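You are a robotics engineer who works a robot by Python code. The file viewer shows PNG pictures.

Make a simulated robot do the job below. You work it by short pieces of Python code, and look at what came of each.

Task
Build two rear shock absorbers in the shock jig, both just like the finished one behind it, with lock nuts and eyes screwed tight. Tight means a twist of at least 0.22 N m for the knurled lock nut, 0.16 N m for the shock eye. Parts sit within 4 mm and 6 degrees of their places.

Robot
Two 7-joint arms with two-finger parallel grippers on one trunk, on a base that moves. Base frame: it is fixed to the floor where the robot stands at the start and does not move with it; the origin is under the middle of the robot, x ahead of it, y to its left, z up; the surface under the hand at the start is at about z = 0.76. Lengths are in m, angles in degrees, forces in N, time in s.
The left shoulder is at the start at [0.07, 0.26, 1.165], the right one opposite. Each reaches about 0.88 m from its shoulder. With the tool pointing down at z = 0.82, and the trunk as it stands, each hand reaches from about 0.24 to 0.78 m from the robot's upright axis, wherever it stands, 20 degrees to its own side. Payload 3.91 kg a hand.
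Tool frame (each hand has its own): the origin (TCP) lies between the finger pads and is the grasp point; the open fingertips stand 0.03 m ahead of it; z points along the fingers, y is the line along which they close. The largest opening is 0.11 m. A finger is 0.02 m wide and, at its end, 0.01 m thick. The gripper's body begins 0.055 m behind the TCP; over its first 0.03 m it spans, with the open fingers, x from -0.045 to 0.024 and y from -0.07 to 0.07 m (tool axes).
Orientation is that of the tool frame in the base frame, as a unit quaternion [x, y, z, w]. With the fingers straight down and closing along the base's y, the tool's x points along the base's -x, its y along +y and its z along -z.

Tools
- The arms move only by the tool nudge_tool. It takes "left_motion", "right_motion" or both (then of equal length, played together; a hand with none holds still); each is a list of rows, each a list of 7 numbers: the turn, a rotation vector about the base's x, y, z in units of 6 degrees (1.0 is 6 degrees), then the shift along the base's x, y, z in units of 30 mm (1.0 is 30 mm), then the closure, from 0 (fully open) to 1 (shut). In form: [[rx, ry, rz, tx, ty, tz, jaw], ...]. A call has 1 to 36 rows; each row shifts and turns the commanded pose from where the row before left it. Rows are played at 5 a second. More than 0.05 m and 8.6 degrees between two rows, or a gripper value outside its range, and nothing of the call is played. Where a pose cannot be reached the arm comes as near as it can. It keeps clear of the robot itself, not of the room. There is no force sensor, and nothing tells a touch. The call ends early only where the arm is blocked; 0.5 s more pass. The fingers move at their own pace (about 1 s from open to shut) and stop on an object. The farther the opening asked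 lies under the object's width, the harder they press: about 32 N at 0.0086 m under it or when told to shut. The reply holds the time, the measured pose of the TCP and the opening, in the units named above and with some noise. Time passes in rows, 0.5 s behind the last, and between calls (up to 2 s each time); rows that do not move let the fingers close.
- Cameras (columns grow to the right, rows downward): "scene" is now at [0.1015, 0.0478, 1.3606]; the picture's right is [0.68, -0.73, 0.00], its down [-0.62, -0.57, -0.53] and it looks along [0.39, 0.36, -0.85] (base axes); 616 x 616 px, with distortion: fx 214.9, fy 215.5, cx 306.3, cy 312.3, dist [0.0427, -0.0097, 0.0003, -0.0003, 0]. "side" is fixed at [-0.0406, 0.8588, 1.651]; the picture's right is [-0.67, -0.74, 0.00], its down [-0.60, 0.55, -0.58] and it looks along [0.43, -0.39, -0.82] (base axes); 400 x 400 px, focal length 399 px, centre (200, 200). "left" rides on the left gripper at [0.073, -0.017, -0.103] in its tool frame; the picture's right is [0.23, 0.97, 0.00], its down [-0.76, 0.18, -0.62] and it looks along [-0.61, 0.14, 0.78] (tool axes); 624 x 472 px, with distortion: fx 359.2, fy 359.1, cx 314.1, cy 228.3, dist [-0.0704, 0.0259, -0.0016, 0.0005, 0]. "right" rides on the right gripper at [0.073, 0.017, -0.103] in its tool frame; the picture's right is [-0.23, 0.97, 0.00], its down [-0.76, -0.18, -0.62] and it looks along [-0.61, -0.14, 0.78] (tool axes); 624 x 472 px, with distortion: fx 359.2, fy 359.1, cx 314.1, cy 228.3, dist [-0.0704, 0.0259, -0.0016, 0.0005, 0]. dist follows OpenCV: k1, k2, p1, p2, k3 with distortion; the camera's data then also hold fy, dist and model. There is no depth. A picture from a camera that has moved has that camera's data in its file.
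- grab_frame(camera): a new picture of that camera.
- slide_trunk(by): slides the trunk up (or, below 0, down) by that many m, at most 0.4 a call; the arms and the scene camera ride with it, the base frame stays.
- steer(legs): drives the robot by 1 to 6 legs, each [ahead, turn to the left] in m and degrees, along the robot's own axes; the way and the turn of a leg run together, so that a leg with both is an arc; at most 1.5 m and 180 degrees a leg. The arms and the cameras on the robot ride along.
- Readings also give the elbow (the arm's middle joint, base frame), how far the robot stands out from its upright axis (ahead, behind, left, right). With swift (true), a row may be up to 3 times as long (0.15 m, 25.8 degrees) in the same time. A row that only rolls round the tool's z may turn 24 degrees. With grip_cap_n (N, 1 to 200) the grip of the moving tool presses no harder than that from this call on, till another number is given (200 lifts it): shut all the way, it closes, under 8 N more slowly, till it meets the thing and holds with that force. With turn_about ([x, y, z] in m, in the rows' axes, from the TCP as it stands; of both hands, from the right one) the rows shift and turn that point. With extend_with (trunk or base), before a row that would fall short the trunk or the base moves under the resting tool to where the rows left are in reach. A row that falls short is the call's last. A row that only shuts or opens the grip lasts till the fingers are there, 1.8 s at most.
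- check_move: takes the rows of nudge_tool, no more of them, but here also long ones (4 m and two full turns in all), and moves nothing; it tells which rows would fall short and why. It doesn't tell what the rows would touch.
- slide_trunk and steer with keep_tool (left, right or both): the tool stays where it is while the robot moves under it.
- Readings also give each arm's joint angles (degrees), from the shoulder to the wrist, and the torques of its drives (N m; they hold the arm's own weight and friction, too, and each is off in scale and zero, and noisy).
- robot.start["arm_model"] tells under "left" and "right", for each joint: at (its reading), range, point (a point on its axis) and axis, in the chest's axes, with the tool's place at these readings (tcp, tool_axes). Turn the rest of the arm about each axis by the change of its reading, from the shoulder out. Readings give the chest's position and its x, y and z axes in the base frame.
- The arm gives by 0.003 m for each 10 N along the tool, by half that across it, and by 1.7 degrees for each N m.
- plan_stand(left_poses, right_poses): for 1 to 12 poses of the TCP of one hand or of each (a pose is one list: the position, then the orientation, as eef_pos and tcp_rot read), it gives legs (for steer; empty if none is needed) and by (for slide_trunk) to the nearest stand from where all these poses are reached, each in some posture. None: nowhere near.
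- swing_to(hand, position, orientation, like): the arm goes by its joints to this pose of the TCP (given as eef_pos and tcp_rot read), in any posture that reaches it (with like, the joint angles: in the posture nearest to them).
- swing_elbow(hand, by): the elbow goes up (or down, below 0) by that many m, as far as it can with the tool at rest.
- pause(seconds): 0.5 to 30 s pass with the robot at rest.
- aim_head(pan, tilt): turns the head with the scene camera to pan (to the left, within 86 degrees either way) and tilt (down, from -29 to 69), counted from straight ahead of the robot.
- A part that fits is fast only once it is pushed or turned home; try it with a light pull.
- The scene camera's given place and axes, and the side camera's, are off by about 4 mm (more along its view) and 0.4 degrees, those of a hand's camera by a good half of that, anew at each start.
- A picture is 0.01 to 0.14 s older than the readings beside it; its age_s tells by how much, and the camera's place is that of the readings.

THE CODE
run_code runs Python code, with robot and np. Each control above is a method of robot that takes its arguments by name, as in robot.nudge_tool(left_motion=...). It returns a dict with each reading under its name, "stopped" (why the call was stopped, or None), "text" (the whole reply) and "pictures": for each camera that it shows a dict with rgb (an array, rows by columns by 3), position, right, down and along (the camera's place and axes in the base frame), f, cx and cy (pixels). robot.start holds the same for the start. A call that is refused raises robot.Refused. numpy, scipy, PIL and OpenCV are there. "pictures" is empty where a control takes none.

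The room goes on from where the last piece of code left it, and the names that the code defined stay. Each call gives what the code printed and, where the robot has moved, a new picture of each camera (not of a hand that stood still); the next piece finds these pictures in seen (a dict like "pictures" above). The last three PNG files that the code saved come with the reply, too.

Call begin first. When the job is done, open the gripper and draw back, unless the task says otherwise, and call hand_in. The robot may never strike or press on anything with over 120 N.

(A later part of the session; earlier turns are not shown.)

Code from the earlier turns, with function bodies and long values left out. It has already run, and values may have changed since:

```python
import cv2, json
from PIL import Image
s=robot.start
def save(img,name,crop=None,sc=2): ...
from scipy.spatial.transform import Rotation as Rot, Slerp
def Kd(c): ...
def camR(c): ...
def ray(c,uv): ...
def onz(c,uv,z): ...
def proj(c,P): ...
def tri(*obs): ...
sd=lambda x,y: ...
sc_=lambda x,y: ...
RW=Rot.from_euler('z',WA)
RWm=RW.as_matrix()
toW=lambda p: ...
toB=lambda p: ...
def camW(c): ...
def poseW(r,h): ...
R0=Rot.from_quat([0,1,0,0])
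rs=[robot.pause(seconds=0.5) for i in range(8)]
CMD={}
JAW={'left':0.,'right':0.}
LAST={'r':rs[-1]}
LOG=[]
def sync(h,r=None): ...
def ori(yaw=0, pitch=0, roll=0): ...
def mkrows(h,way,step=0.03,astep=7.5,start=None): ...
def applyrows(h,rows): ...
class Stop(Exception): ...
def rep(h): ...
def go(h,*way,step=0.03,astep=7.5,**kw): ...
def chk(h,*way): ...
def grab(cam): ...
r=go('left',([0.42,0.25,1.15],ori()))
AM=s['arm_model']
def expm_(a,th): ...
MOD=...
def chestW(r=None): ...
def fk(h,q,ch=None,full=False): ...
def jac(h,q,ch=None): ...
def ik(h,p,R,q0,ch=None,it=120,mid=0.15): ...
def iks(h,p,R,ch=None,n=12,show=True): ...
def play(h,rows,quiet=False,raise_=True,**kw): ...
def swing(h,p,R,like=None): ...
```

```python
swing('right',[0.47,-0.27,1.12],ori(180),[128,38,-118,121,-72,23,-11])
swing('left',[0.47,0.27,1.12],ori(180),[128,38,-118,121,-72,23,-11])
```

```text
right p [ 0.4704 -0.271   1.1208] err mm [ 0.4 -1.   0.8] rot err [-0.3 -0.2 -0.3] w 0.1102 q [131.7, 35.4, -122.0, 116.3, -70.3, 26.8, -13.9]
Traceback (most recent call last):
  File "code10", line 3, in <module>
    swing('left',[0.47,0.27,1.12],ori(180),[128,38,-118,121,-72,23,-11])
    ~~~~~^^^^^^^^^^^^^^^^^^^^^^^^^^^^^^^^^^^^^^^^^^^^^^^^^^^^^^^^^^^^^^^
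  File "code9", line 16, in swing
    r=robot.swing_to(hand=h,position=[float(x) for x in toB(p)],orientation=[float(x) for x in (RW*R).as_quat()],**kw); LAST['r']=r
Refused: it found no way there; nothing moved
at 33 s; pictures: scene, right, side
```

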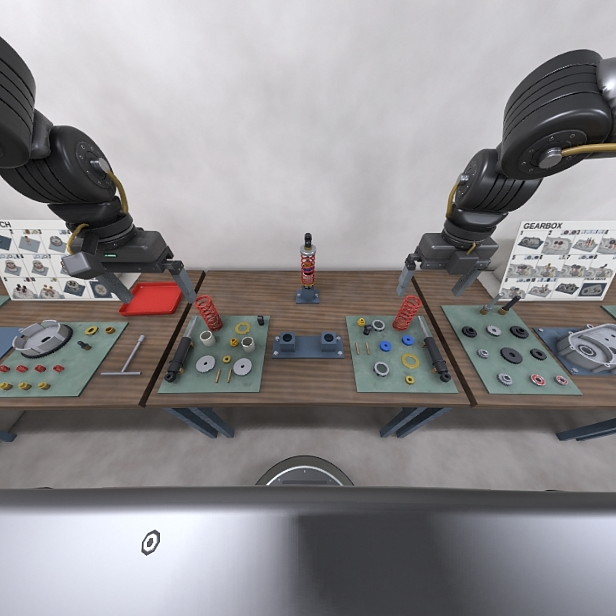

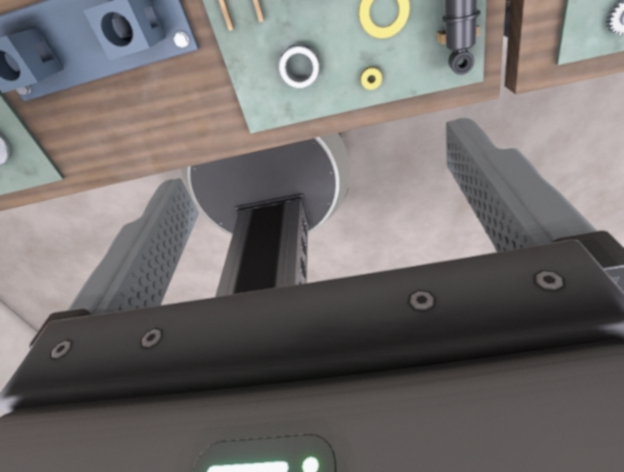

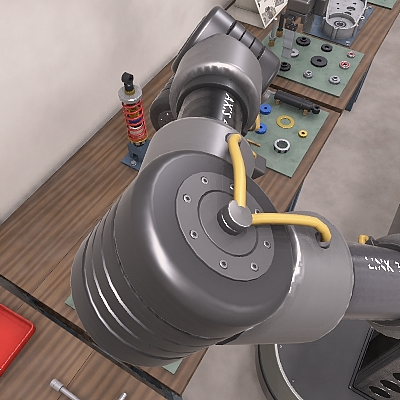

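```python
qs=[[-40,95,45,115,-70,5,100],[40,90,-35,115,-70,5,50],[105,80,-100,115,-70,5,0],[128,38,-118,121,-72,23,-11]]
for q in qs:
    p,R,P,A=fk('left',q,None,True); print(p,R[:,2],P[3])
```

```text
[0.4393 0.5093 1.0286] [ 0.3398 -0.1837 -0.9224] [0.1274 0.6377 1.2607]
[0.4251 0.5153 1.0118] [ 0.3509 -0.2255 -0.9088] [0.1062 0.6412 1.2355]
[0.4633 0.4622 1.0221] [ 0.3118 -0.2402 -0.9193] [0.1691 0.6297 1.2523]
[0.4581 0.2699 1.1014] [ 0.0081 -0.0023 -1.    ] [0.3313 0.4726 1.4152]
at 33 s; pictures: none, as the robot has not moved
```

```python
def trunk(by):
    r=robot.slide_trunk(by=by); LAST['r']=r
    for h in CMD: CMD[h][0]=CMD[h][0]+[0,0,by]
    print(r['chest position'],r['stopped'])
trunk(0.08)
for q in qs:
    p,R=fk('left',q); swing('left',p,Rot.from_matrix(R),q)
```

```text
[-0.0978, 0.2516, 1.3126] None
left p [0.4404 0.509  1.1085] err mm [ 1.1 -0.5  0.1] rot err [-0.1 -0.1 -0.2] w 0.1099 q [-42.6, 95.1, 47.5, 114.7, -70.0, 5.1, 99.9]
left p [0.4253 0.5153 1.0916] err mm [ 0.4 -0.3 -0.2] rot err [ 0.  -0.  -0.1] w 0.1099 q [10.2, 88.7, -5.0, 114.7, -70.7, 4.0, 49.4]
left p [0.4634 0.4623 1.1091] err mm [-0.  -1.5  0.7] rot err [-0.1  0.1 -0.3] w 0.1099 q [96.1, 80.0, -90.6, 114.2, -71.3, 4.3, -1.1]
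left p [0.4578 0.271  1.1946] err mm [0.3 0.7 0.4] rot err [-0.1 -0.3  0.2] w 0.1099 q [128.0, 38.2, -117.6, 121.0, -72.4, 23.0, -10.9]
at 45 s; pictures: scene, right, left, side
```

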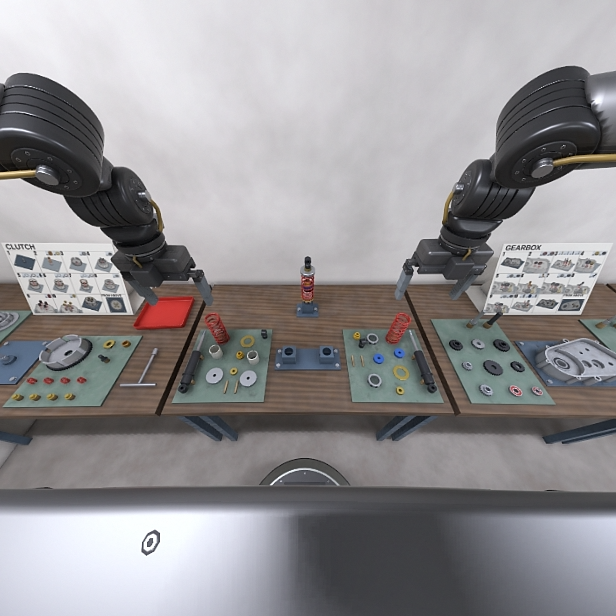

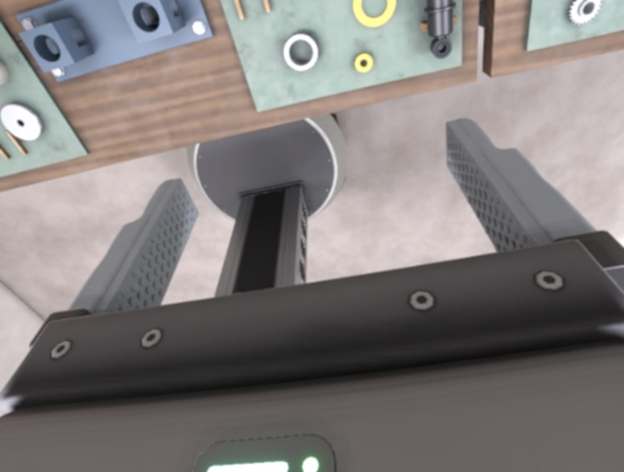

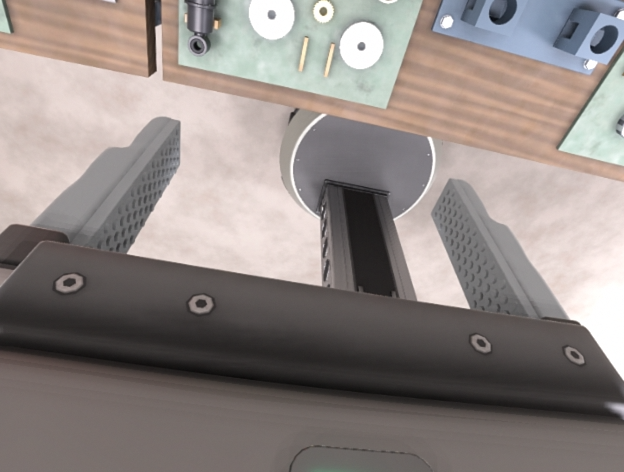

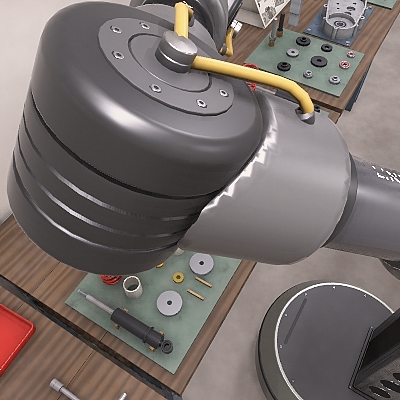

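```python
trunk(-0.08)
CT={}
for h in('left','right'):
    c=grab(h); p,R=poseW(LAST['r'],h); Rm=R.as_matrix()
    print(h,Rm.T@(c['position']-p)); print((Rm.T@camR(c)).T)
    CT[h]=(np.array([0.073,-0.017 if h=='left' else 0.017,-0.103]),Rm.T@camR(c))
CAM0={h:grab(h) for h in CT}
def lookpos(h,T,R,d,uv=(314,110)):
    ct,cR=CT[h]; v=np.array([(uv[0]-314)/359,(uv[1]-228)/359,1]); v/=np.linalg.norm(v)
    return np.array(T)-R.apply(ct+d*cR@v)
REF=np.array([0.776,-0.008,0.96])
for yaw in(-20,-38,-55):
  for roll in(90,-90):
    R=ori(yaw,90,roll); p=lookpos('left',REF,R,0.21); print(yaw,roll,p,p+R.apply(CT['left'][0]),p+R.apply([0,0,-0.19])); iks('left',p,R,n=6)
```

```text
[-0.099, 0.2515, 1.2463] None
left [ 0.072  -0.0151 -0.1025]
[[ 0.2278  0.9737  0.0005]
 [-0.7611  0.1783 -0.6236]
 [-0.6073  0.1417  0.7817]]
right [ 0.0739  0.0157 -0.1025]
[[-0.2282  0.9736 -0.0003]
 [-0.762  -0.1788 -0.6224]
 [-0.6061 -0.1418  0.7827]]
-20 90 [0.6884 0.0257 0.9596] [ 0.5667 -0.0076  0.9766] [0.5099 0.0907 0.9596]
   [ 25.   3. -38.  84.  15. -17. 103.] margin 26 elbow [0.26 0.26 0.91]
-20 -90 [0.6872 0.0224 0.9604] [0.6154 0.1263 0.9434] [0.5087 0.0874 0.9604]
   [ 24.   1. -35.  85.  13. -17. -80.] margin 24 elbow [0.25 0.25 0.91]
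-38 90 [0.7031 0.0512 0.9596] [0.577  0.0571 0.9766] [0.5534 0.1681 0.9596]
   [ 28.   7. -24.  79. -19.  -7. 111.] margin 30 elbow [0.28 0.3  0.93]
-38 -90 [0.701  0.0484 0.9604] [0.6647 0.1693 0.9434] [0.5512 0.1654 0.9604]
   [ 39.  20. -55.  80.   5.  -5. -49.] margin 43 elbow [0.31 0.37 0.97]
   [ 26.   2. -14.  79. -26. -10. -77.] margin 25 elbow [0.27 0.27 0.92]
-55 90 [0.7236 0.0699 0.9596] [0.6047 0.1124 0.9766] [0.6146 0.2255 0.9596]
   [ 41.  12. -24.  60. -40.  12. 112.] margin 35 elbow [0.34 0.33 0.98]
   [ 77. -20. 115.  51.  63. -82. -94.] margin 3 elbow [0.42 0.16 1.15]
   [  74.   19. -132.   57.   49.    6. -170.] margin 2 elbow [0.42 0.36 1.12]
-55 -90 [0.7207 0.0679 0.9604] [0.7215 0.1941 0.9434] [0.6118 0.2235 0.9604]
   [ 50.  24. -64.  66.  -4.  20. -38.] margin 47 elbow [0.36 0.39 1.03]
   [ 39.   3.  -1.  56. -56.  -0. -84.] margin 26 elbow [0.33 0.28 0.97]
at 47 s; pictures: scene, right, left, side
```

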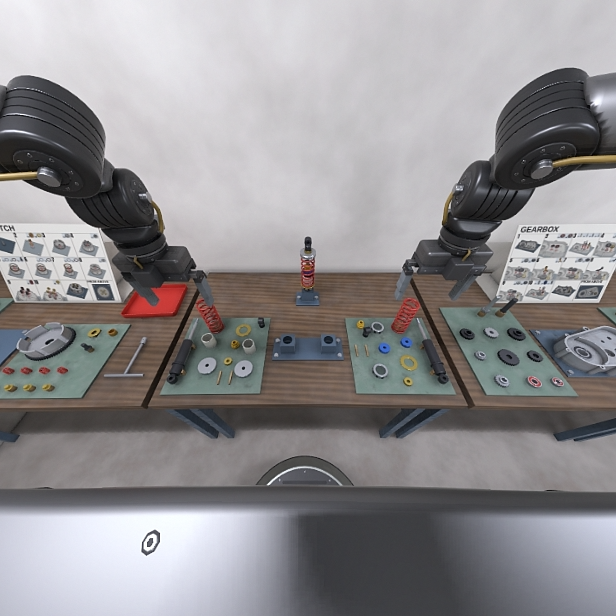

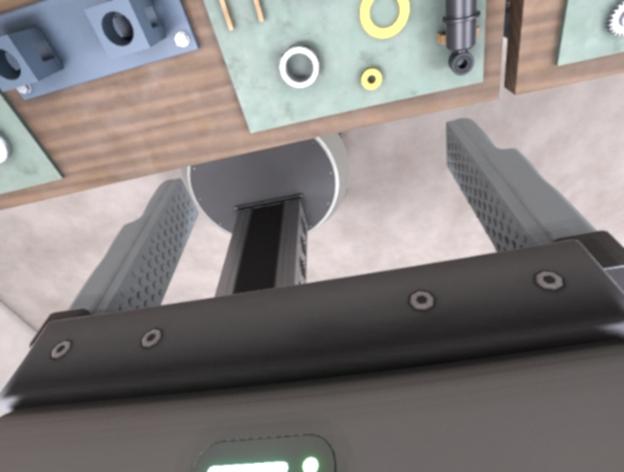

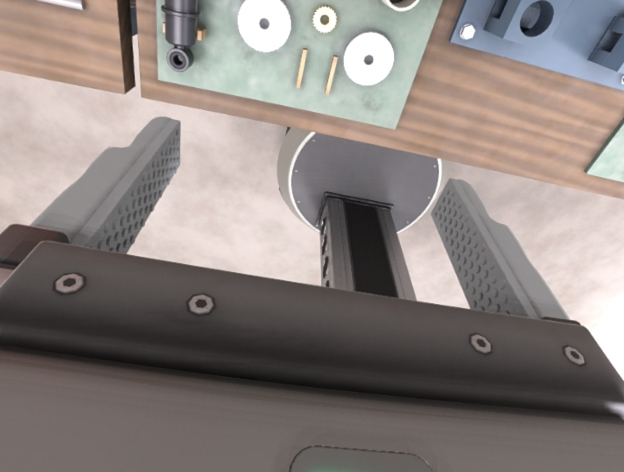

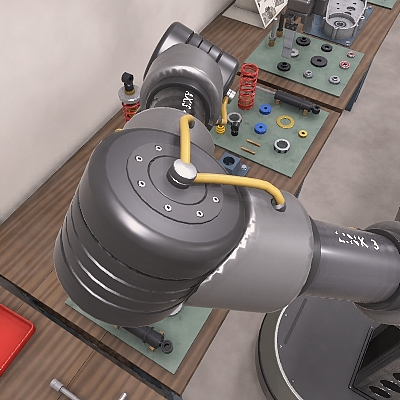

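```python
R=ori(-45,90,-90); p=lookpos('left',REF,R,0.21); print(p)
go('left',([0.58,0.2,1.12],ori(-45,45,-110)),(p+R.apply([0,0,-0.05])+[0,0,0.06],R))
print(toW(LAST['r']['left_elbow']),LAST['r']['chest position'])
```

```text
[0.7084 0.0571 0.9604]
left p [0.6738 0.0911 1.0212] err mm [ 0.8 -1.4  0.8] rot err [-0.   0.2 -0.1] w 0.1099 q [67.8, 36.7, -100.2, 93.1, 26.2, -9.0, -19.1]
[0.3664 0.4653 1.1156] [-0.099, 0.2518, 1.2399]
at 50 s; pictures: scene, left, side
```

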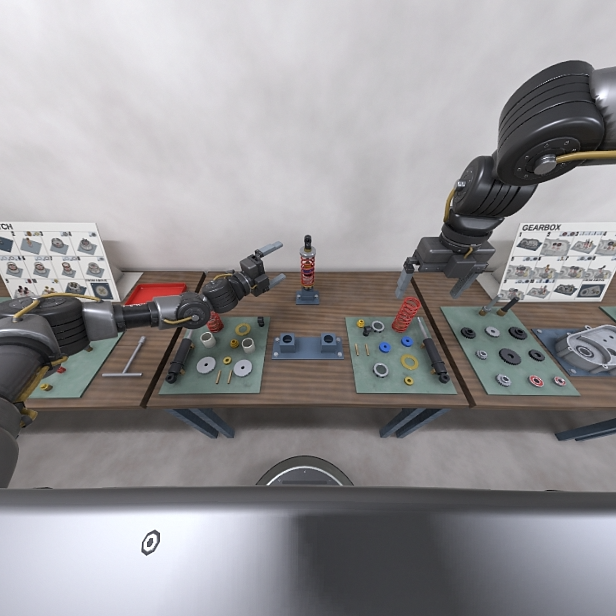

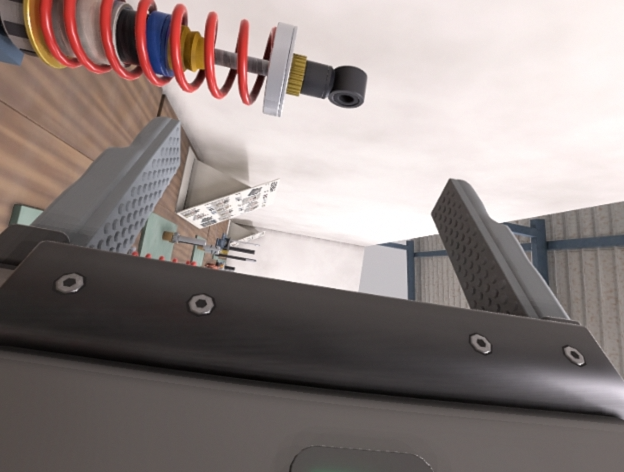

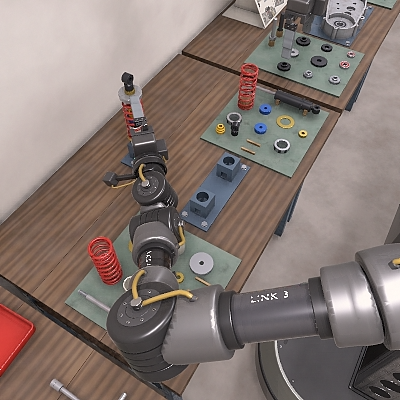

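```python
def rect(c,O,ex,ey,xr,yr,sc=6,tick=10,grid=True):
    # view of plane O+x*ex+y*ey ; x to the right, y up ; mm ranges
    xs=np.arange(xr[0],xr[1],1/sc); ys=np.arange(yr[1],yr[0],-1/sc)
    X,Y=np.meshgrid(xs,ys); P=np.array(O)+X[...,None]*np.array(ex)/1e3+Y[...,None]*np.array(ey)/1e3
    Q=(P-c['position'])@camR(c); K,d=Kd(c); x=Q[...,0]/Q[...,2]; y=Q[...,1]/Q[...,2]; r2=x*x+y*y
    f=1+d[0]*r2+d[1]*r2**2+d[4]*r2**3
    U=(x*f+2*d[2]*x*y+d[3]*(r2+2*x*x))*K[0,0]+K[0,2]; V=(y*f+d[2]*(r2+2*y*y)+2*d[3]*x*y)*K[1,1]+K[1,2]
    U[(Q[...,2]<=0)|(r2>4)]=-10
    im=cv2.remap(np.asarray(c['rgb']),U.astype('f4'),V.astype('f4'),cv2.INTER_CUBIC)
    if grid:
        H,Wd=im.shape[:2]
        for t in np.arange(np.ceil(xr[0]/tick)*tick,xr[1],tick):
            px=int(round((t-xr[0])*sc)); cv2.line(im,(px,H-10),(px,H),(0,255,255),1); cv2.line(im,(px,0),(px,10),(0,255,255),1)
            if tick*sc>=35 or round(t/tick)%2==0: cv2.putText(im,'%g'%t,(px-12,H-13),0,0.38,(0,255,255),1)
        for t in np.arange(np.ceil(yr[0]/tick)*tick,yr[1],tick):
            py=int(round((yr[1]-t)*sc)); cv2.line(im,(0,py),(10,py),(0,255,255),1); cv2.line(im,(Wd-10,py),(Wd,py),(0,255,255),1); cv2.putText(im,'%g'%t,(12,py+4),0,0.38,(0,255,255),1)
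    return im
def sideview(c,A,zr,w=45,sc=6,**k):
    d=np.array([A[0],A[1],0])-c['position']; d[2]=0; d/=np.linalg.norm(d); ex=np.array([d[1],-d[0],0])
    return rect(c,[A[0],A[1],0],ex,[0,0,1],(-w,w),zr,sc,**k)
def topview(c,z,ur,vr,sc=4,**k):
    # up = +u, right = -v ; x labels are -v
    return rect(c,[0,0,z],[0,-1,0],[1,0,0],(-vr[1],-vr[0]),ur,sc,**k)
def out(name,*ims):
    H=max(i.shape[0] for i in ims); Image.fromarray(np.hstack([np.pad(i,((0,H-i.shape[0]),(0,4),(0,0))) for i in ims])).save(name)
V={}
go('left',(p+[0,0,0.045],R)); V['ref1']=grab('left')
go('left',(p+[0,0,-0.03],R)); V['ref2']=grab('left')
print(toW(LAST['r']['left_elbow']))
out('a.png',sideview(V['ref1'],REF,(900,1080)),sideview(V['ref2'],REF,(810,990)))
```

```text
left p [0.7083 0.0583 1.0057] err mm [-0.1  1.2  0.3] rot err [-0.   0.2 -0.1] w 0.1099 q [66.8, 28.8, -98.6, 81.5, 24.8, -5.9, -17.1]
left p [0.7095 0.0589 0.9321] err mm [1.1 1.7 1.7] rot err [ 0.  -0.  -0.1] w 0.1099 q [59.9, 24.2, -100.1, 69.7, 30.5, 1.6, -17.8]
[0.3773 0.3897 1.0544]
at 53 s; pictures: scene, left, side, a.png
```

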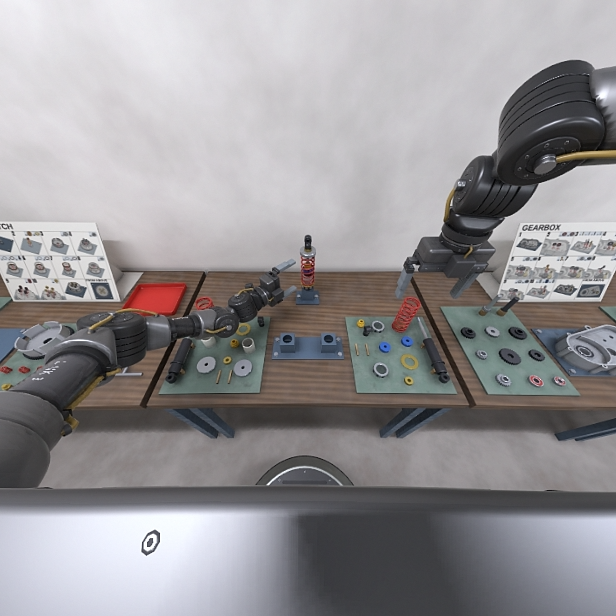

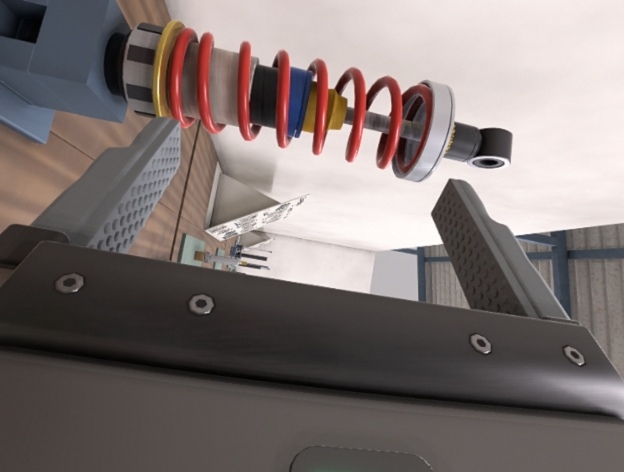

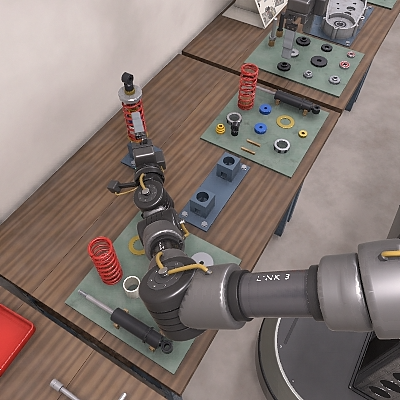

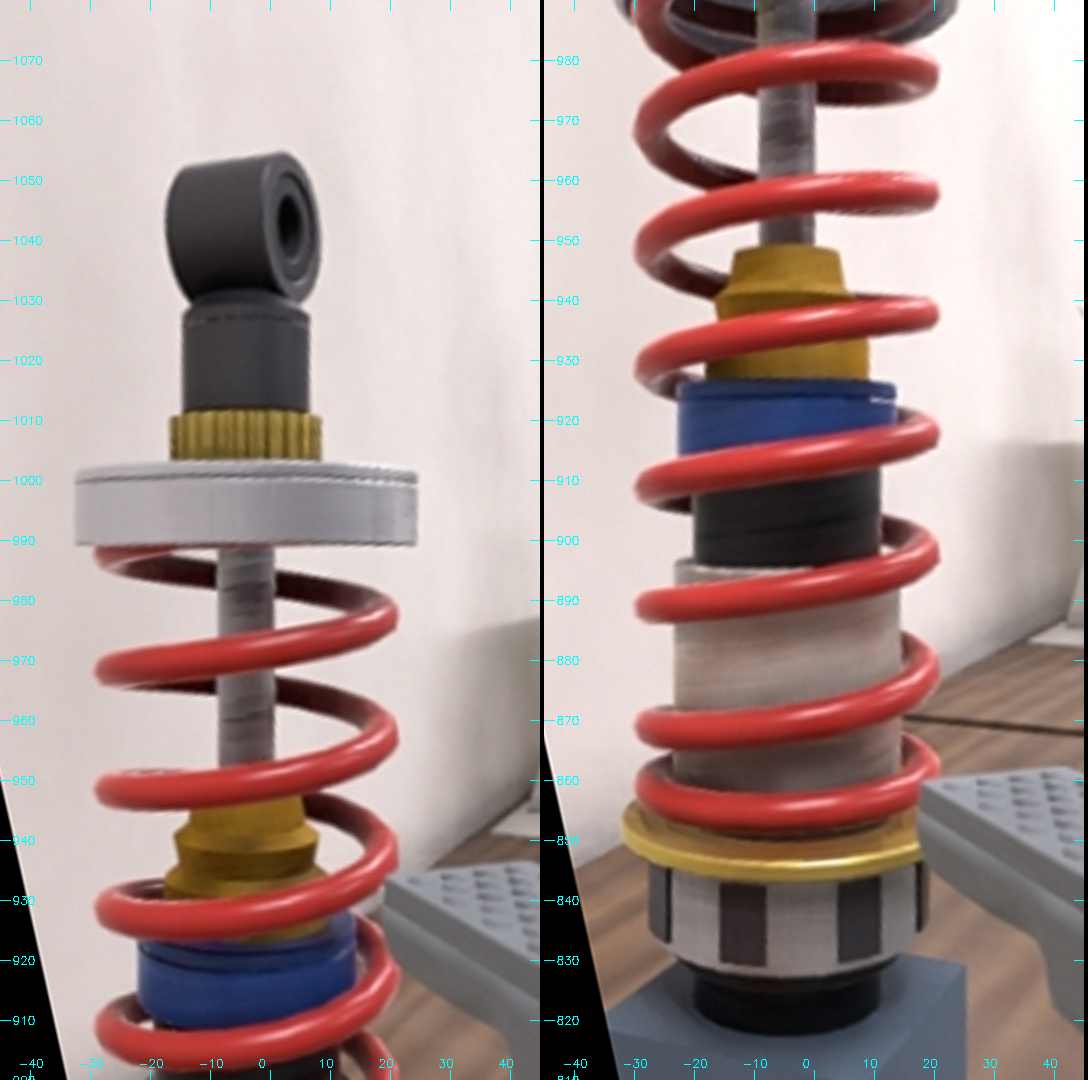

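```python
def tcpc(h,c=None):
    c=c or grab(h); Rm=camR(c)@CT[h][1].T
    return c['position']-Rm@CT[h][0], Rot.from_matrix(Rm)
def cmp(h):
    pc,Rc=tcpc(h); p,R=poseW(LAST['r'],h)
    print('cam-cmd',np.round((pc-CMD[h][0])*1e3,1),np.round((Rc*CMD[h][1].inv()).as_rotvec(degrees=True),2),'read-cmd',np.round((p-CMD[h][0])*1e3,1),np.round((R*CMD[h][1].inv()).as_rotvec(degrees=True),2),'chest',LAST['r']['chest position'])
cmp('left')
p0=CMD['left'][0].copy()
for dz in (0.01,0.02,0.03,0.04,0.05):
    go('left',(p0+[0,0,dz],),quiet=True); cmp('left')
for i in range(3):
    LAST['r']=robot.pause(seconds=0.5); cmp('left')
V['ref3']=grab('left')
```

```text
cam-cmd [2.4 1.6 1.6] [-0.02 -0.02 -0.08] read-cmd [1.1 1.7 1.7] [ 0.   -0.   -0.09] chest [-0.0974, 0.251, 1.2391]
cam-cmd [0.3 1.1 1.5] [-0.06  0.06  0.  ] read-cmd [-1.4  1.6  1.9] [ 0.1  -0.06  0.02] chest [-0.0977, 0.2511, 1.2391]
cam-cmd [-0.6  0.5  1.1] [-0.02  0.03 -0.03] read-cmd [-0.3  1.   2.3] [ 0.   -0.   -0.09] chest [-0.0978, 0.251, 1.2391]
cam-cmd [-1.8  0.6  2.3] [-0.11 -0.01  0.06] read-cmd [-3.2  1.2  1.1] [ 0.   -0.   -0.09] chest [-0.0976, 0.2509, 1.2391]
cam-cmd [-1.   0.4  0.1] [ 0.03 -0.01 -0.09] read-cmd [-1.5 -0.5  0.5] [ 0.   -0.   -0.09] chest [-0.0976, 0.2509, 1.2391]
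cam-cmd [-1.   1.  -0.5] [ 0.08 -0.03 -0.04] read-cmd [-1.6  1.6  0.1] [-0.1   0.06  0.02] chest [-0.0977, 0.2509, 1.2391]
cam-cmd [0.4 0.6 0. ] [-0.06 -0.01  0.05] read-cmd [-0.7  1.   1.4] [ 0.   -0.   -0.09] chest [-0.0976, 0.251, 1.2391]
cam-cmd [ 0.7  0.6 -0.1] [-0.05 -0.    0.05] read-cmd [-0.4  1.1  1.2] [ 0.   -0.   -0.09] chest [-0.0975, 0.251, 1.2391]
cam-cmd [ 0.6  0.5 -0.2] [-0.05  0.    0.05] read-cmd [-0.5  1.   1.1] [-0.1   0.06  0.02] chest [-0.0975, 0.251, 1.2391]
at 57 s; pictures: scene, left, side
```

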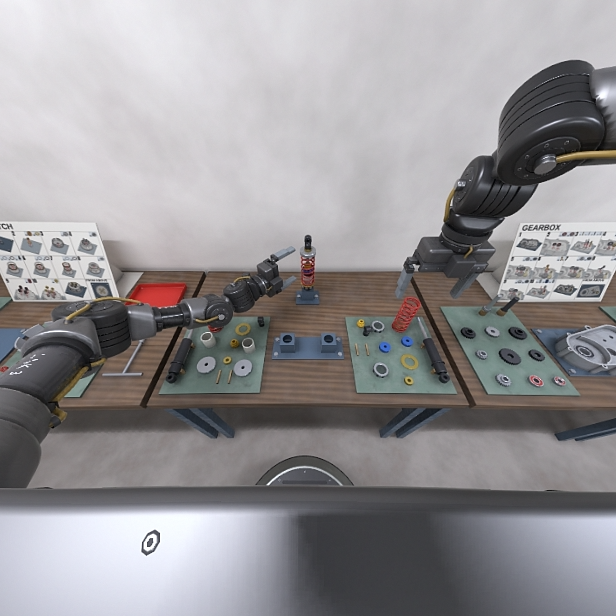

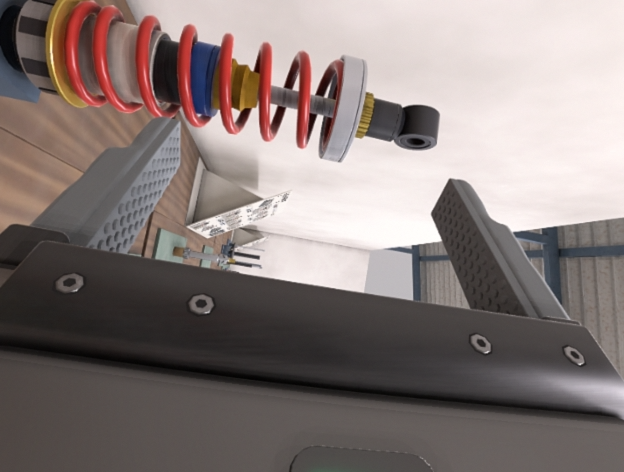

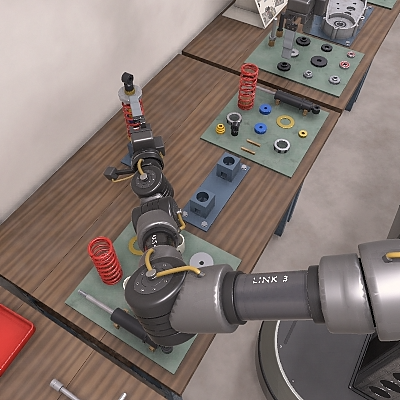

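```python
go('left',(p+R.apply([0,0,-0.05])+[0,0,0.06],R),([0.58,0.2,1.10],ori(-45,45,-110)),quiet=True)
ML=np.array([0.50,0.27,0.78])
def settle(t=0.6): LAST['r']=robot.pause(seconds=t)
SV={'left':[],'right':[]}
def survey(h,T,R,d,uv=(314,110),zmin=0.975):
    p=lookpos(h,T,R,d,uv); p[2]=max(p[2],zmin); go(h,(p,R),quiet=True); settle(); c=grab(h); c['cmd']=(CMD[h][0].copy(),CMD[h][1]); c['read']=poseW(LAST['r'],h); SV[h].append(c); cmp(h); print(LAST['r'][h+'_joint angles']); return c
for yaw in (270,225,180,135,90,45):
    survey('left',ML,ori(yaw),0.33)
out('a.png',topview(SV['left'][2],0.778,(330,680),(100,440),3))
out('b.png',topview(SV['left'][4],0.778,(330,680),(100,440),3))
```

```text
cam-cmd [-0.2  0.2  0.1] [-0.08  0.13 -0.4 ] read-cmd [-0.7  0.1 -0. ] [-0.23  0.12 -0.34] chest [-0.0978, 0.2505, 1.2404]
[109.1, 42.0, -118.2, 111.9, -70.7, 7.6, 67.8]
cam-cmd [ 2.6 -0.8  0.9] [-0.06  0.04 -0.09] read-cmd [ 0.3 -0.4  1.4] [-0.06  0.22 -0.  ] chest [-0.0978, 0.2503, 1.2404]
[110.1, 37.7, -121.6, 104.4, -67.9, 10.9, 19.7]
cam-cmd [-0.5 -0.8  2.4] [ 0.08 -0.03 -0.03] read-cmd [-0.9 -1.   2.5] [ 0.    0.   -0.05] chest [-0.0991, 0.2526, 1.2382]
[112.4, 31.9, -126.4, 101.4, -62.9, 13.8, -22.8]
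cam-cmd [ 1.5 -1.2  0.5] [0.16 0.07 0.22] read-cmd [ 1.1 -0.6  0.6] [0.22 0.14 0.24] chest [-0.0985, 0.2516, 1.2394]
[111.6, 28.5, -125.3, 102.2, -62.4, 13.5, -63.3]
cam-cmd [ 1. -1.  0.] [ 0.09 -0.23  0.1 ] read-cmd [-1.1 -1.4  1.3] [ 0.2  -0.28  0.14] chest [-0.0991, 0.2515, 1.2377]
[112.8, 27.8, -125.2, 108.9, -61.2, 11.3, -101.7]
cam-cmd [0.1 0.9 0. ] [ 0.07 -0.1  -0.06] read-cmd [-0.2  1.5  0.5] [ 0.03 -0.11 -0.  ] chest [-0.0991, 0.2515, 1.2379]
[113.7, 30.4, -125.1, 116.2, -61.2, 8.6, -142.9]
at 75 s; pictures: scene, left, side, a.png, b.png
```

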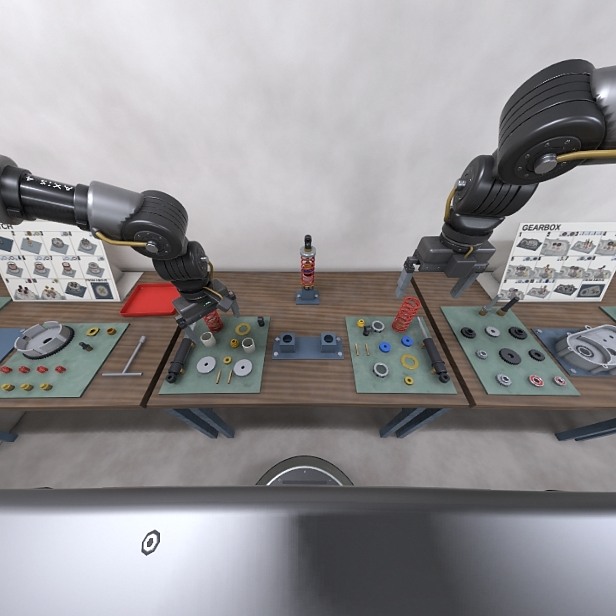

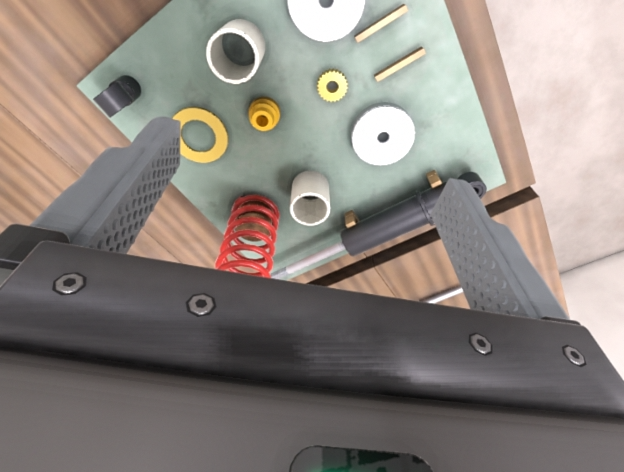

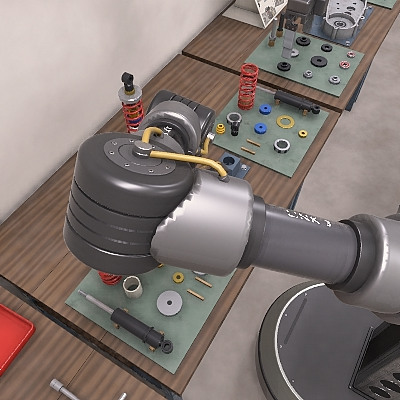

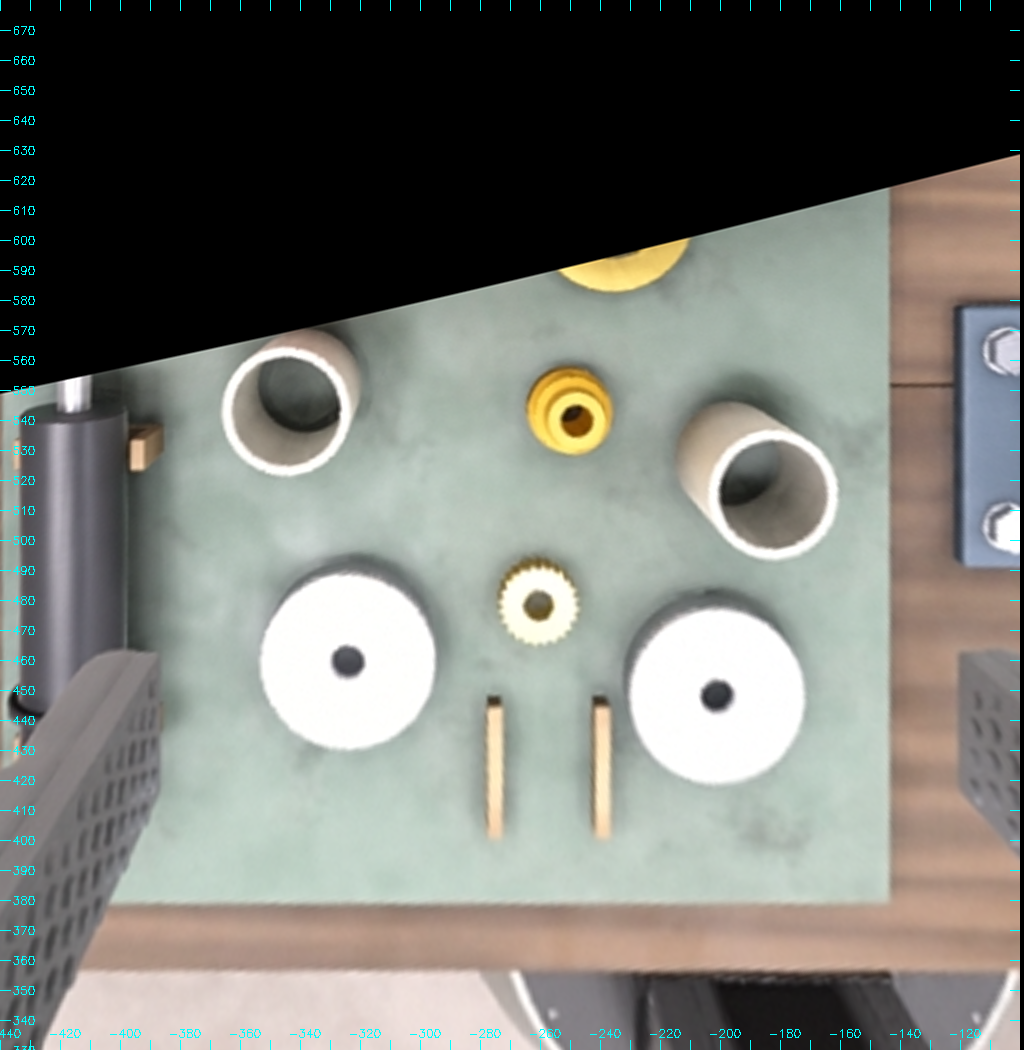

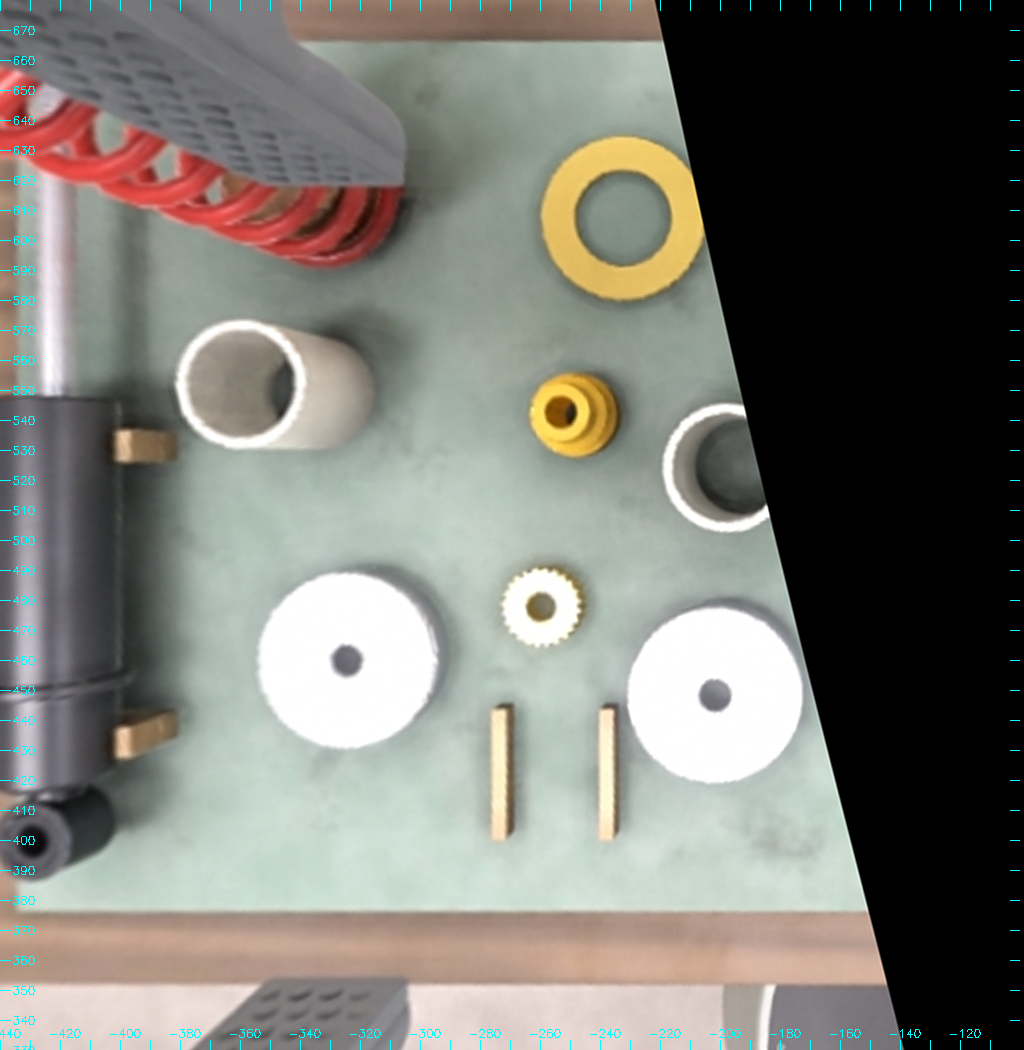

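```python
from scipy.optimize import least_squares
from scipy.ndimage import map_coordinates, gaussian_filter1d
MASK={}
m=np.zeros((472,624),'u1'); cv2.fillPoly(m,[np.array([(0,218),(28,218),(98,146),(128,140),(153,112),(186,114),(186,172),(140,247),(465,300),(427,210),(448,173),(472,176),(502,217),(517,225),(572,312),(624,325),(624,472),(0,472)])],1); MASK['left']=m
m=np.zeros((472,624),'u1'); cv2.fillPoly(m,[np.array([(0,385),(42,310),(68,305),(118,225),(135,217),(158,178),(184,174),(202,212),(168,297),(490,243),(443,168),(443,118),(474,114),(498,143),(524,146),(595,228),(624,232),(624,472),(0,472)])],1); MASK['right']=m
def trip(*obs): return tri(*[(c,proj(c,P)[0]) for c,P in obs])
def edgepts(c,C,r,h=None,srch=0.002,n=72,ax=(np.array([1.,0,0]),np.array([0,1.,0])),thr=6,pol=0,arc=None,chan=None):
    img=np.asarray(c['rgb']).astype('f4'); th=np.linspace(0,2*np.pi,n,endpoint=False) if arc is None else np.radians(np.linspace(arc[0],arc[1],n)); rr=np.linspace(r-srch,r+srch,33)
    D=np.cos(th)[:,None]*ax[0]+np.sin(th)[:,None]*ax[1]; P=np.array(C)+rr[None,:,None]*D[:,None,:]
    uv=proj(c,P.reshape(-1,3)).reshape(n,33,2); res=[]
    if chan is not None: img=(img@np.array(chan,'f4'))[...,None]
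    for i in range(n):
        u=uv[i]
        if u.min()<2 or u[:,0].max()>img.shape[1]-3 or u[:,1].max()>img.shape[0]-3: continue
        if h and MASK[h][u[:,1].astype(int),u[:,0].astype(int)].any(): continue
        pr=np.array([map_coordinates(img[...,k],[u[:,1],u[:,0]],order=1) for k in range(img.shape[2])]); ds=np.linalg.norm(u[1]-u[0])
        g=gaussian_filter1d(pr,max(0.7/ds,0.8),axis=1,order=1,mode='nearest')/ds
        gm=np.linalg.norm(g,axis=0)
        if pol: gm=gm*(np.sign(g.sum(0))==pol)
        k=int(np.argmax(gm))
        if k in(0,32) or gm[k]<thr: continue
        den=gm[k-1]-2*gm[k]+gm[k+1]; f=0.5*(gm[k-1]-gm[k+1])/den if den<0 else 0
        res.append(u[k]+f*(u[k+1]-u[k-1])/2)
    return np.array(res).reshape(-1,2)
def normpts(c,uv):
    K,d=Kd(c); p=cv2.undistortPointsIter(np.array(uv,float).reshape(-1,1,2),K,d,None,None,(3,30,1e-9))[:,0]; return np.c_[p,np.ones(len(p))]
def corr(c,x):
    # x: shift (m) and turn (rad) in camera axes
    d=dict(c); R=camR(c); d['position']=c['position']+R@x[:3]; R2=R@Rot.from_rotvec(x[3:6]).as_matrix(); d['right'],d['down'],d['along']=R2.T; return d
def circres(c,npts,C,r):
    v=npts@camR(c).T; o=c['position']; P=o+v*((C[2]-o[2])/v[:,2])[:,None]; return (np.linalg.norm(P[:,:2]-C[:2],axis=1)-r)*1e3
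def fitcirc(cs,C,r,h=None,srchs=(0.003,0.002,0.0012),fixz=False,**k):
    x=np.r_[C,r].astype(float)
    for sr in srchs:
        E=[(c,edgepts(c,x[:3],x[3],h,sr,**k)) for c in cs]; E=[(c,normpts(c,e)) for c,e in E if len(e)>8]
        z0=x[2]
        f=lambda x:np.concatenate([circres(c,e,x[:3],x[3]) for c,e in E]+[[(x[2]-z0)*(1e6 if fixz else 10)]])
        o=least_squares(f,x,loss='soft_l1',f_scale=0.3,x_scale=1e-3); x=o.x
    return x,float(np.median(np.abs(o.fun))),len(o.fun)
A_,B_=SV['left'][2],SV['left'][4]
init={'plate1':((459,324),(460,324),0.029),'plate2':((448,201),(448,202),0.029),'slv1':((543,345),(552,360),0.0185),'slv2':((515,182),(524,198),0.0185),'nutL':((478,260),(478,260),0.005),'bumpL':((540,249),(543,253),0.009)}
CI={}
for k,(a,b,rad) in init.items():
    P,e=trip((A_,[a[0]/1e3,a[1]/1e3,0.778]),(B_,[b[0]/1e3,b[1]/1e3,0.778])); x,md,n=fitcirc(SV['left'],P,rad,'left'); CI[k]=x; print(k,P,e,x,md,n)
for k,rad in(('washLo',0.0265),('washLi',0.0165)):
    x,md,n=fitcirc(SV['left'],onz(B_,proj(B_,[0.607,0.232,0.778])[0],0.768),rad,'left'); CI[k]=x; print(k,x,md,n)
```

```text
plate1 [0.4599 0.3237 0.7791] [0.0004, 0.0004] [0.4602 0.3243 0.7789 0.0291] 0.37095005223100086 398
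plate2 [0.4487 0.2016 0.7797] [0.0002, 0.0002] [0.4487 0.2016 0.7786 0.0291] 0.30319421841232613 386
slv1 [0.5496 0.3402 0.8083] [0.0, 0.0] [0.5506 0.34   0.8111 0.0175] 0.494922771845133 392
slv2 [0.5245 0.1936 0.8099] [0.0003, 0.0003] [0.5251 0.1935 0.8101 0.0167] 0.4856124699867334 407
nutL [0.478 0.26  0.778] [0.0, 0.0] [0.4776 0.2607 0.7757 0.0049] 0.3909237365928532 431
bumpL [0.5423 0.2503 0.7873] [0.0002, 0.0002] [0.542  0.2503 0.7899 0.0095] 0.4041855226758536 432
washLo [0.6107 0.235  0.7695 0.028 ] 0.4645066514695866 273
washLi [0.6109 0.2349 0.7689 0.0168] 0.38735603034426197 264
at 75 s; pictures: none, as the robot has not moved
```

```python
def tilt(yaw,a,b=0):
    # tool turned by yaw, then leaned by a about its own y (a>0: camera looks more straight down) and b about its own x
    return ori(yaw)*Rot.from_euler('yx',[a,b],degrees=True)
for yaw,a,b in ((90,25,0),(90,-20,0),(135,0,25),(180,15,-25),(180,-25,0),(235,25,0),(270,25,10)):
    R=tilt(yaw,a,b); p=lookpos('left',ML,R,0.33); print(yaw,a,b,p); o=iks('left',p,R,n=3)
```

```text
90 25 0 [0.509  0.3219 0.9835]
   [114.  -3. 133. 101.  71.  17. -88.] margin 13 elbow [0.43 0.26 1.37]
90 -20 0 [0.509  0.1628 0.9606]
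135 0 25 [0.4717 0.1866 0.9708]
180 15 -25 [0.4842 0.3667 0.9659]
   [ 71.  71. -73. 114. -64.   2. -45.] margin 20 elbow [0.22 0.61 1.2 ]
180 -25 0 [0.6225 0.279  0.9505]
235 25 0 [0.4628 0.2327 0.9835]
   [ 115.   12. -129.  126.  -73.   -6.   72.] margin 11 elbow [0.42 0.32 1.38]
270 25 10 [0.5264 0.2181 0.9819]
   [ 110.    3. -134.   88.  -76.   26.   71.] margin 8 elbow [0.43 0.26 1.35]
at 75 s; pictures: none, as the robot has not moved
```

```python
for roll,pitch,yw in ((60,25,0),(120,30,-30),(180,25,0),(180,30,-40),(260,25,0)):
    R=ori(yw,pitch,roll); survey('left',ML,R,0.34,zmin=0.985)
def BA(h,cs,CI,perview=False,x0=None,extra={}):
    keys=list(CI); xm=np.zeros(6) if x0 is None else x0.copy(); cc={k:CI[k].copy() for k in keys}; pv=np.zeros((len(cs),3))
    for sr in(0.002,0.0012):
        E=[]
        for i,c in enumerate(cs):
            c2=corr(c,xm); c2['position']=c2['position']+pv[i]
            for j,k in enumerate(keys):
                e=edgepts(c2,cc[k][:3],cc[k][3],h,sr,n=48,**extra.get(k,{}))
                if len(e)>10: E.append((i,j,normpts(c,e)))
        def f(x):
            c2=[corr(c,x[:6]) for c in cs]; X=x[6:6+4*len(keys)].reshape(-1,4); o=[x[:3]/0.002*0.3,x[3:6]/0.004*0.3]
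            if perview:
                P=x[6+4*len(keys):].reshape(-1,3); o.append(P.ravel()/0.001*1.0)
                for c,pp in zip(c2,P): c['position']=c['position']+pp
            return np.concatenate(o+[circres(c2[i],e,X[j,:3],X[j,3]) for i,j,e in E])
        x=np.r_[xm,np.concatenate([cc[k] for k in keys]),pv.ravel() if perview else []]
        o=least_squares(f,x,loss='soft_l1',f_scale=0.3,x_scale=1e-3,max_nfev=25); x=o.x; xm=x[:6]
        for j,k in enumerate(keys): cc[k]=x[6+4*j:10+4*j]
        if perview: pv=x[6+4*len(keys):].reshape(-1,3)
    print('mount',np.round(xm[:3]*1e3,2),np.round(np.degrees(xm[3:]),3),'median res',np.median(np.abs(o.fun)))
    return xm,cc,pv
ex={'slv1':dict(pol=-1),'slv2':dict(pol=-1),'plate1':dict(pol=-1),'plate2':dict(pol=-1),'nutL':dict(pol=1)}
CI['slv1'][3]=CI['slv2'][3]=0.0185
xm,cc,_=BA('left',SV['left'],CI,extra=ex)
xm2,cc2,pv=BA('left',SV['left'],cc,True,xm,ex)
for k in cc: print(k,cc[k],cc2[k])
for c,q in zip(SV['left'],pv): print(np.round(q*1e3,1),'cam-cmd',np.round((tcpc('left',c)[0]-c['cmd'][0])*1e3,1),'cam-read',np.round((tcpc('left',c)[0]-c['read'][0])*1e3,1))
```

```text
STOPPED None [('left hand out of reach, approached as far as the arm can', 'row 4 (row 4: joint 4 at its end (1 is at the shoulder); short by 0.015 m and 5.0 degrees)')]
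left p [0.4123 0.2291 0.9864] err mm [15.   0.7  1.4] rot err [ 0.6  4.2 -2.4] w 0.1099 q [120.6, 21.7, -138.4, 143.8, -52.1, -28.0, -103.7]
Traceback (most recent call last):
  File "code20", line 3, in <module>
    R=ori(yw,pitch,roll); survey('left',ML,R,0.34,zmin=0.985)
                          ~~~~~~^^^^^^^^^^^^^^^^^^^^^^^^^^^^^
  File "code17", line 7, in survey
    p=lookpos(h,T,R,d,uv); p[2]=max(p[2],zmin); go(h,(p,R),quiet=True); settle(); c=grab(h); c['cmd']=(CMD[h][0].copy(),CMD[h][1]); c['read']=poseW(LAST['r'],h); SV[h].append(c); cmp(h); print(LAST['r'][h+'_joint angles']); return c
                                                ~~^^^^^^^^^^^^^^^^^^^^
  File "code7", line 40, in go
    rows,p,R,j=mkrows(h,way,step,astep); return play(h,rows,**kw)
                                                ~~~~^^^^^^^^^^^^^
  File "code9", line 10, in play
    if raise_: raise Stop(r['stopped'])
               ^^^^^^^^^^^^^^^^^^^^^^^^
Stop: None
at 76 s; pictures: scene, left, side
```

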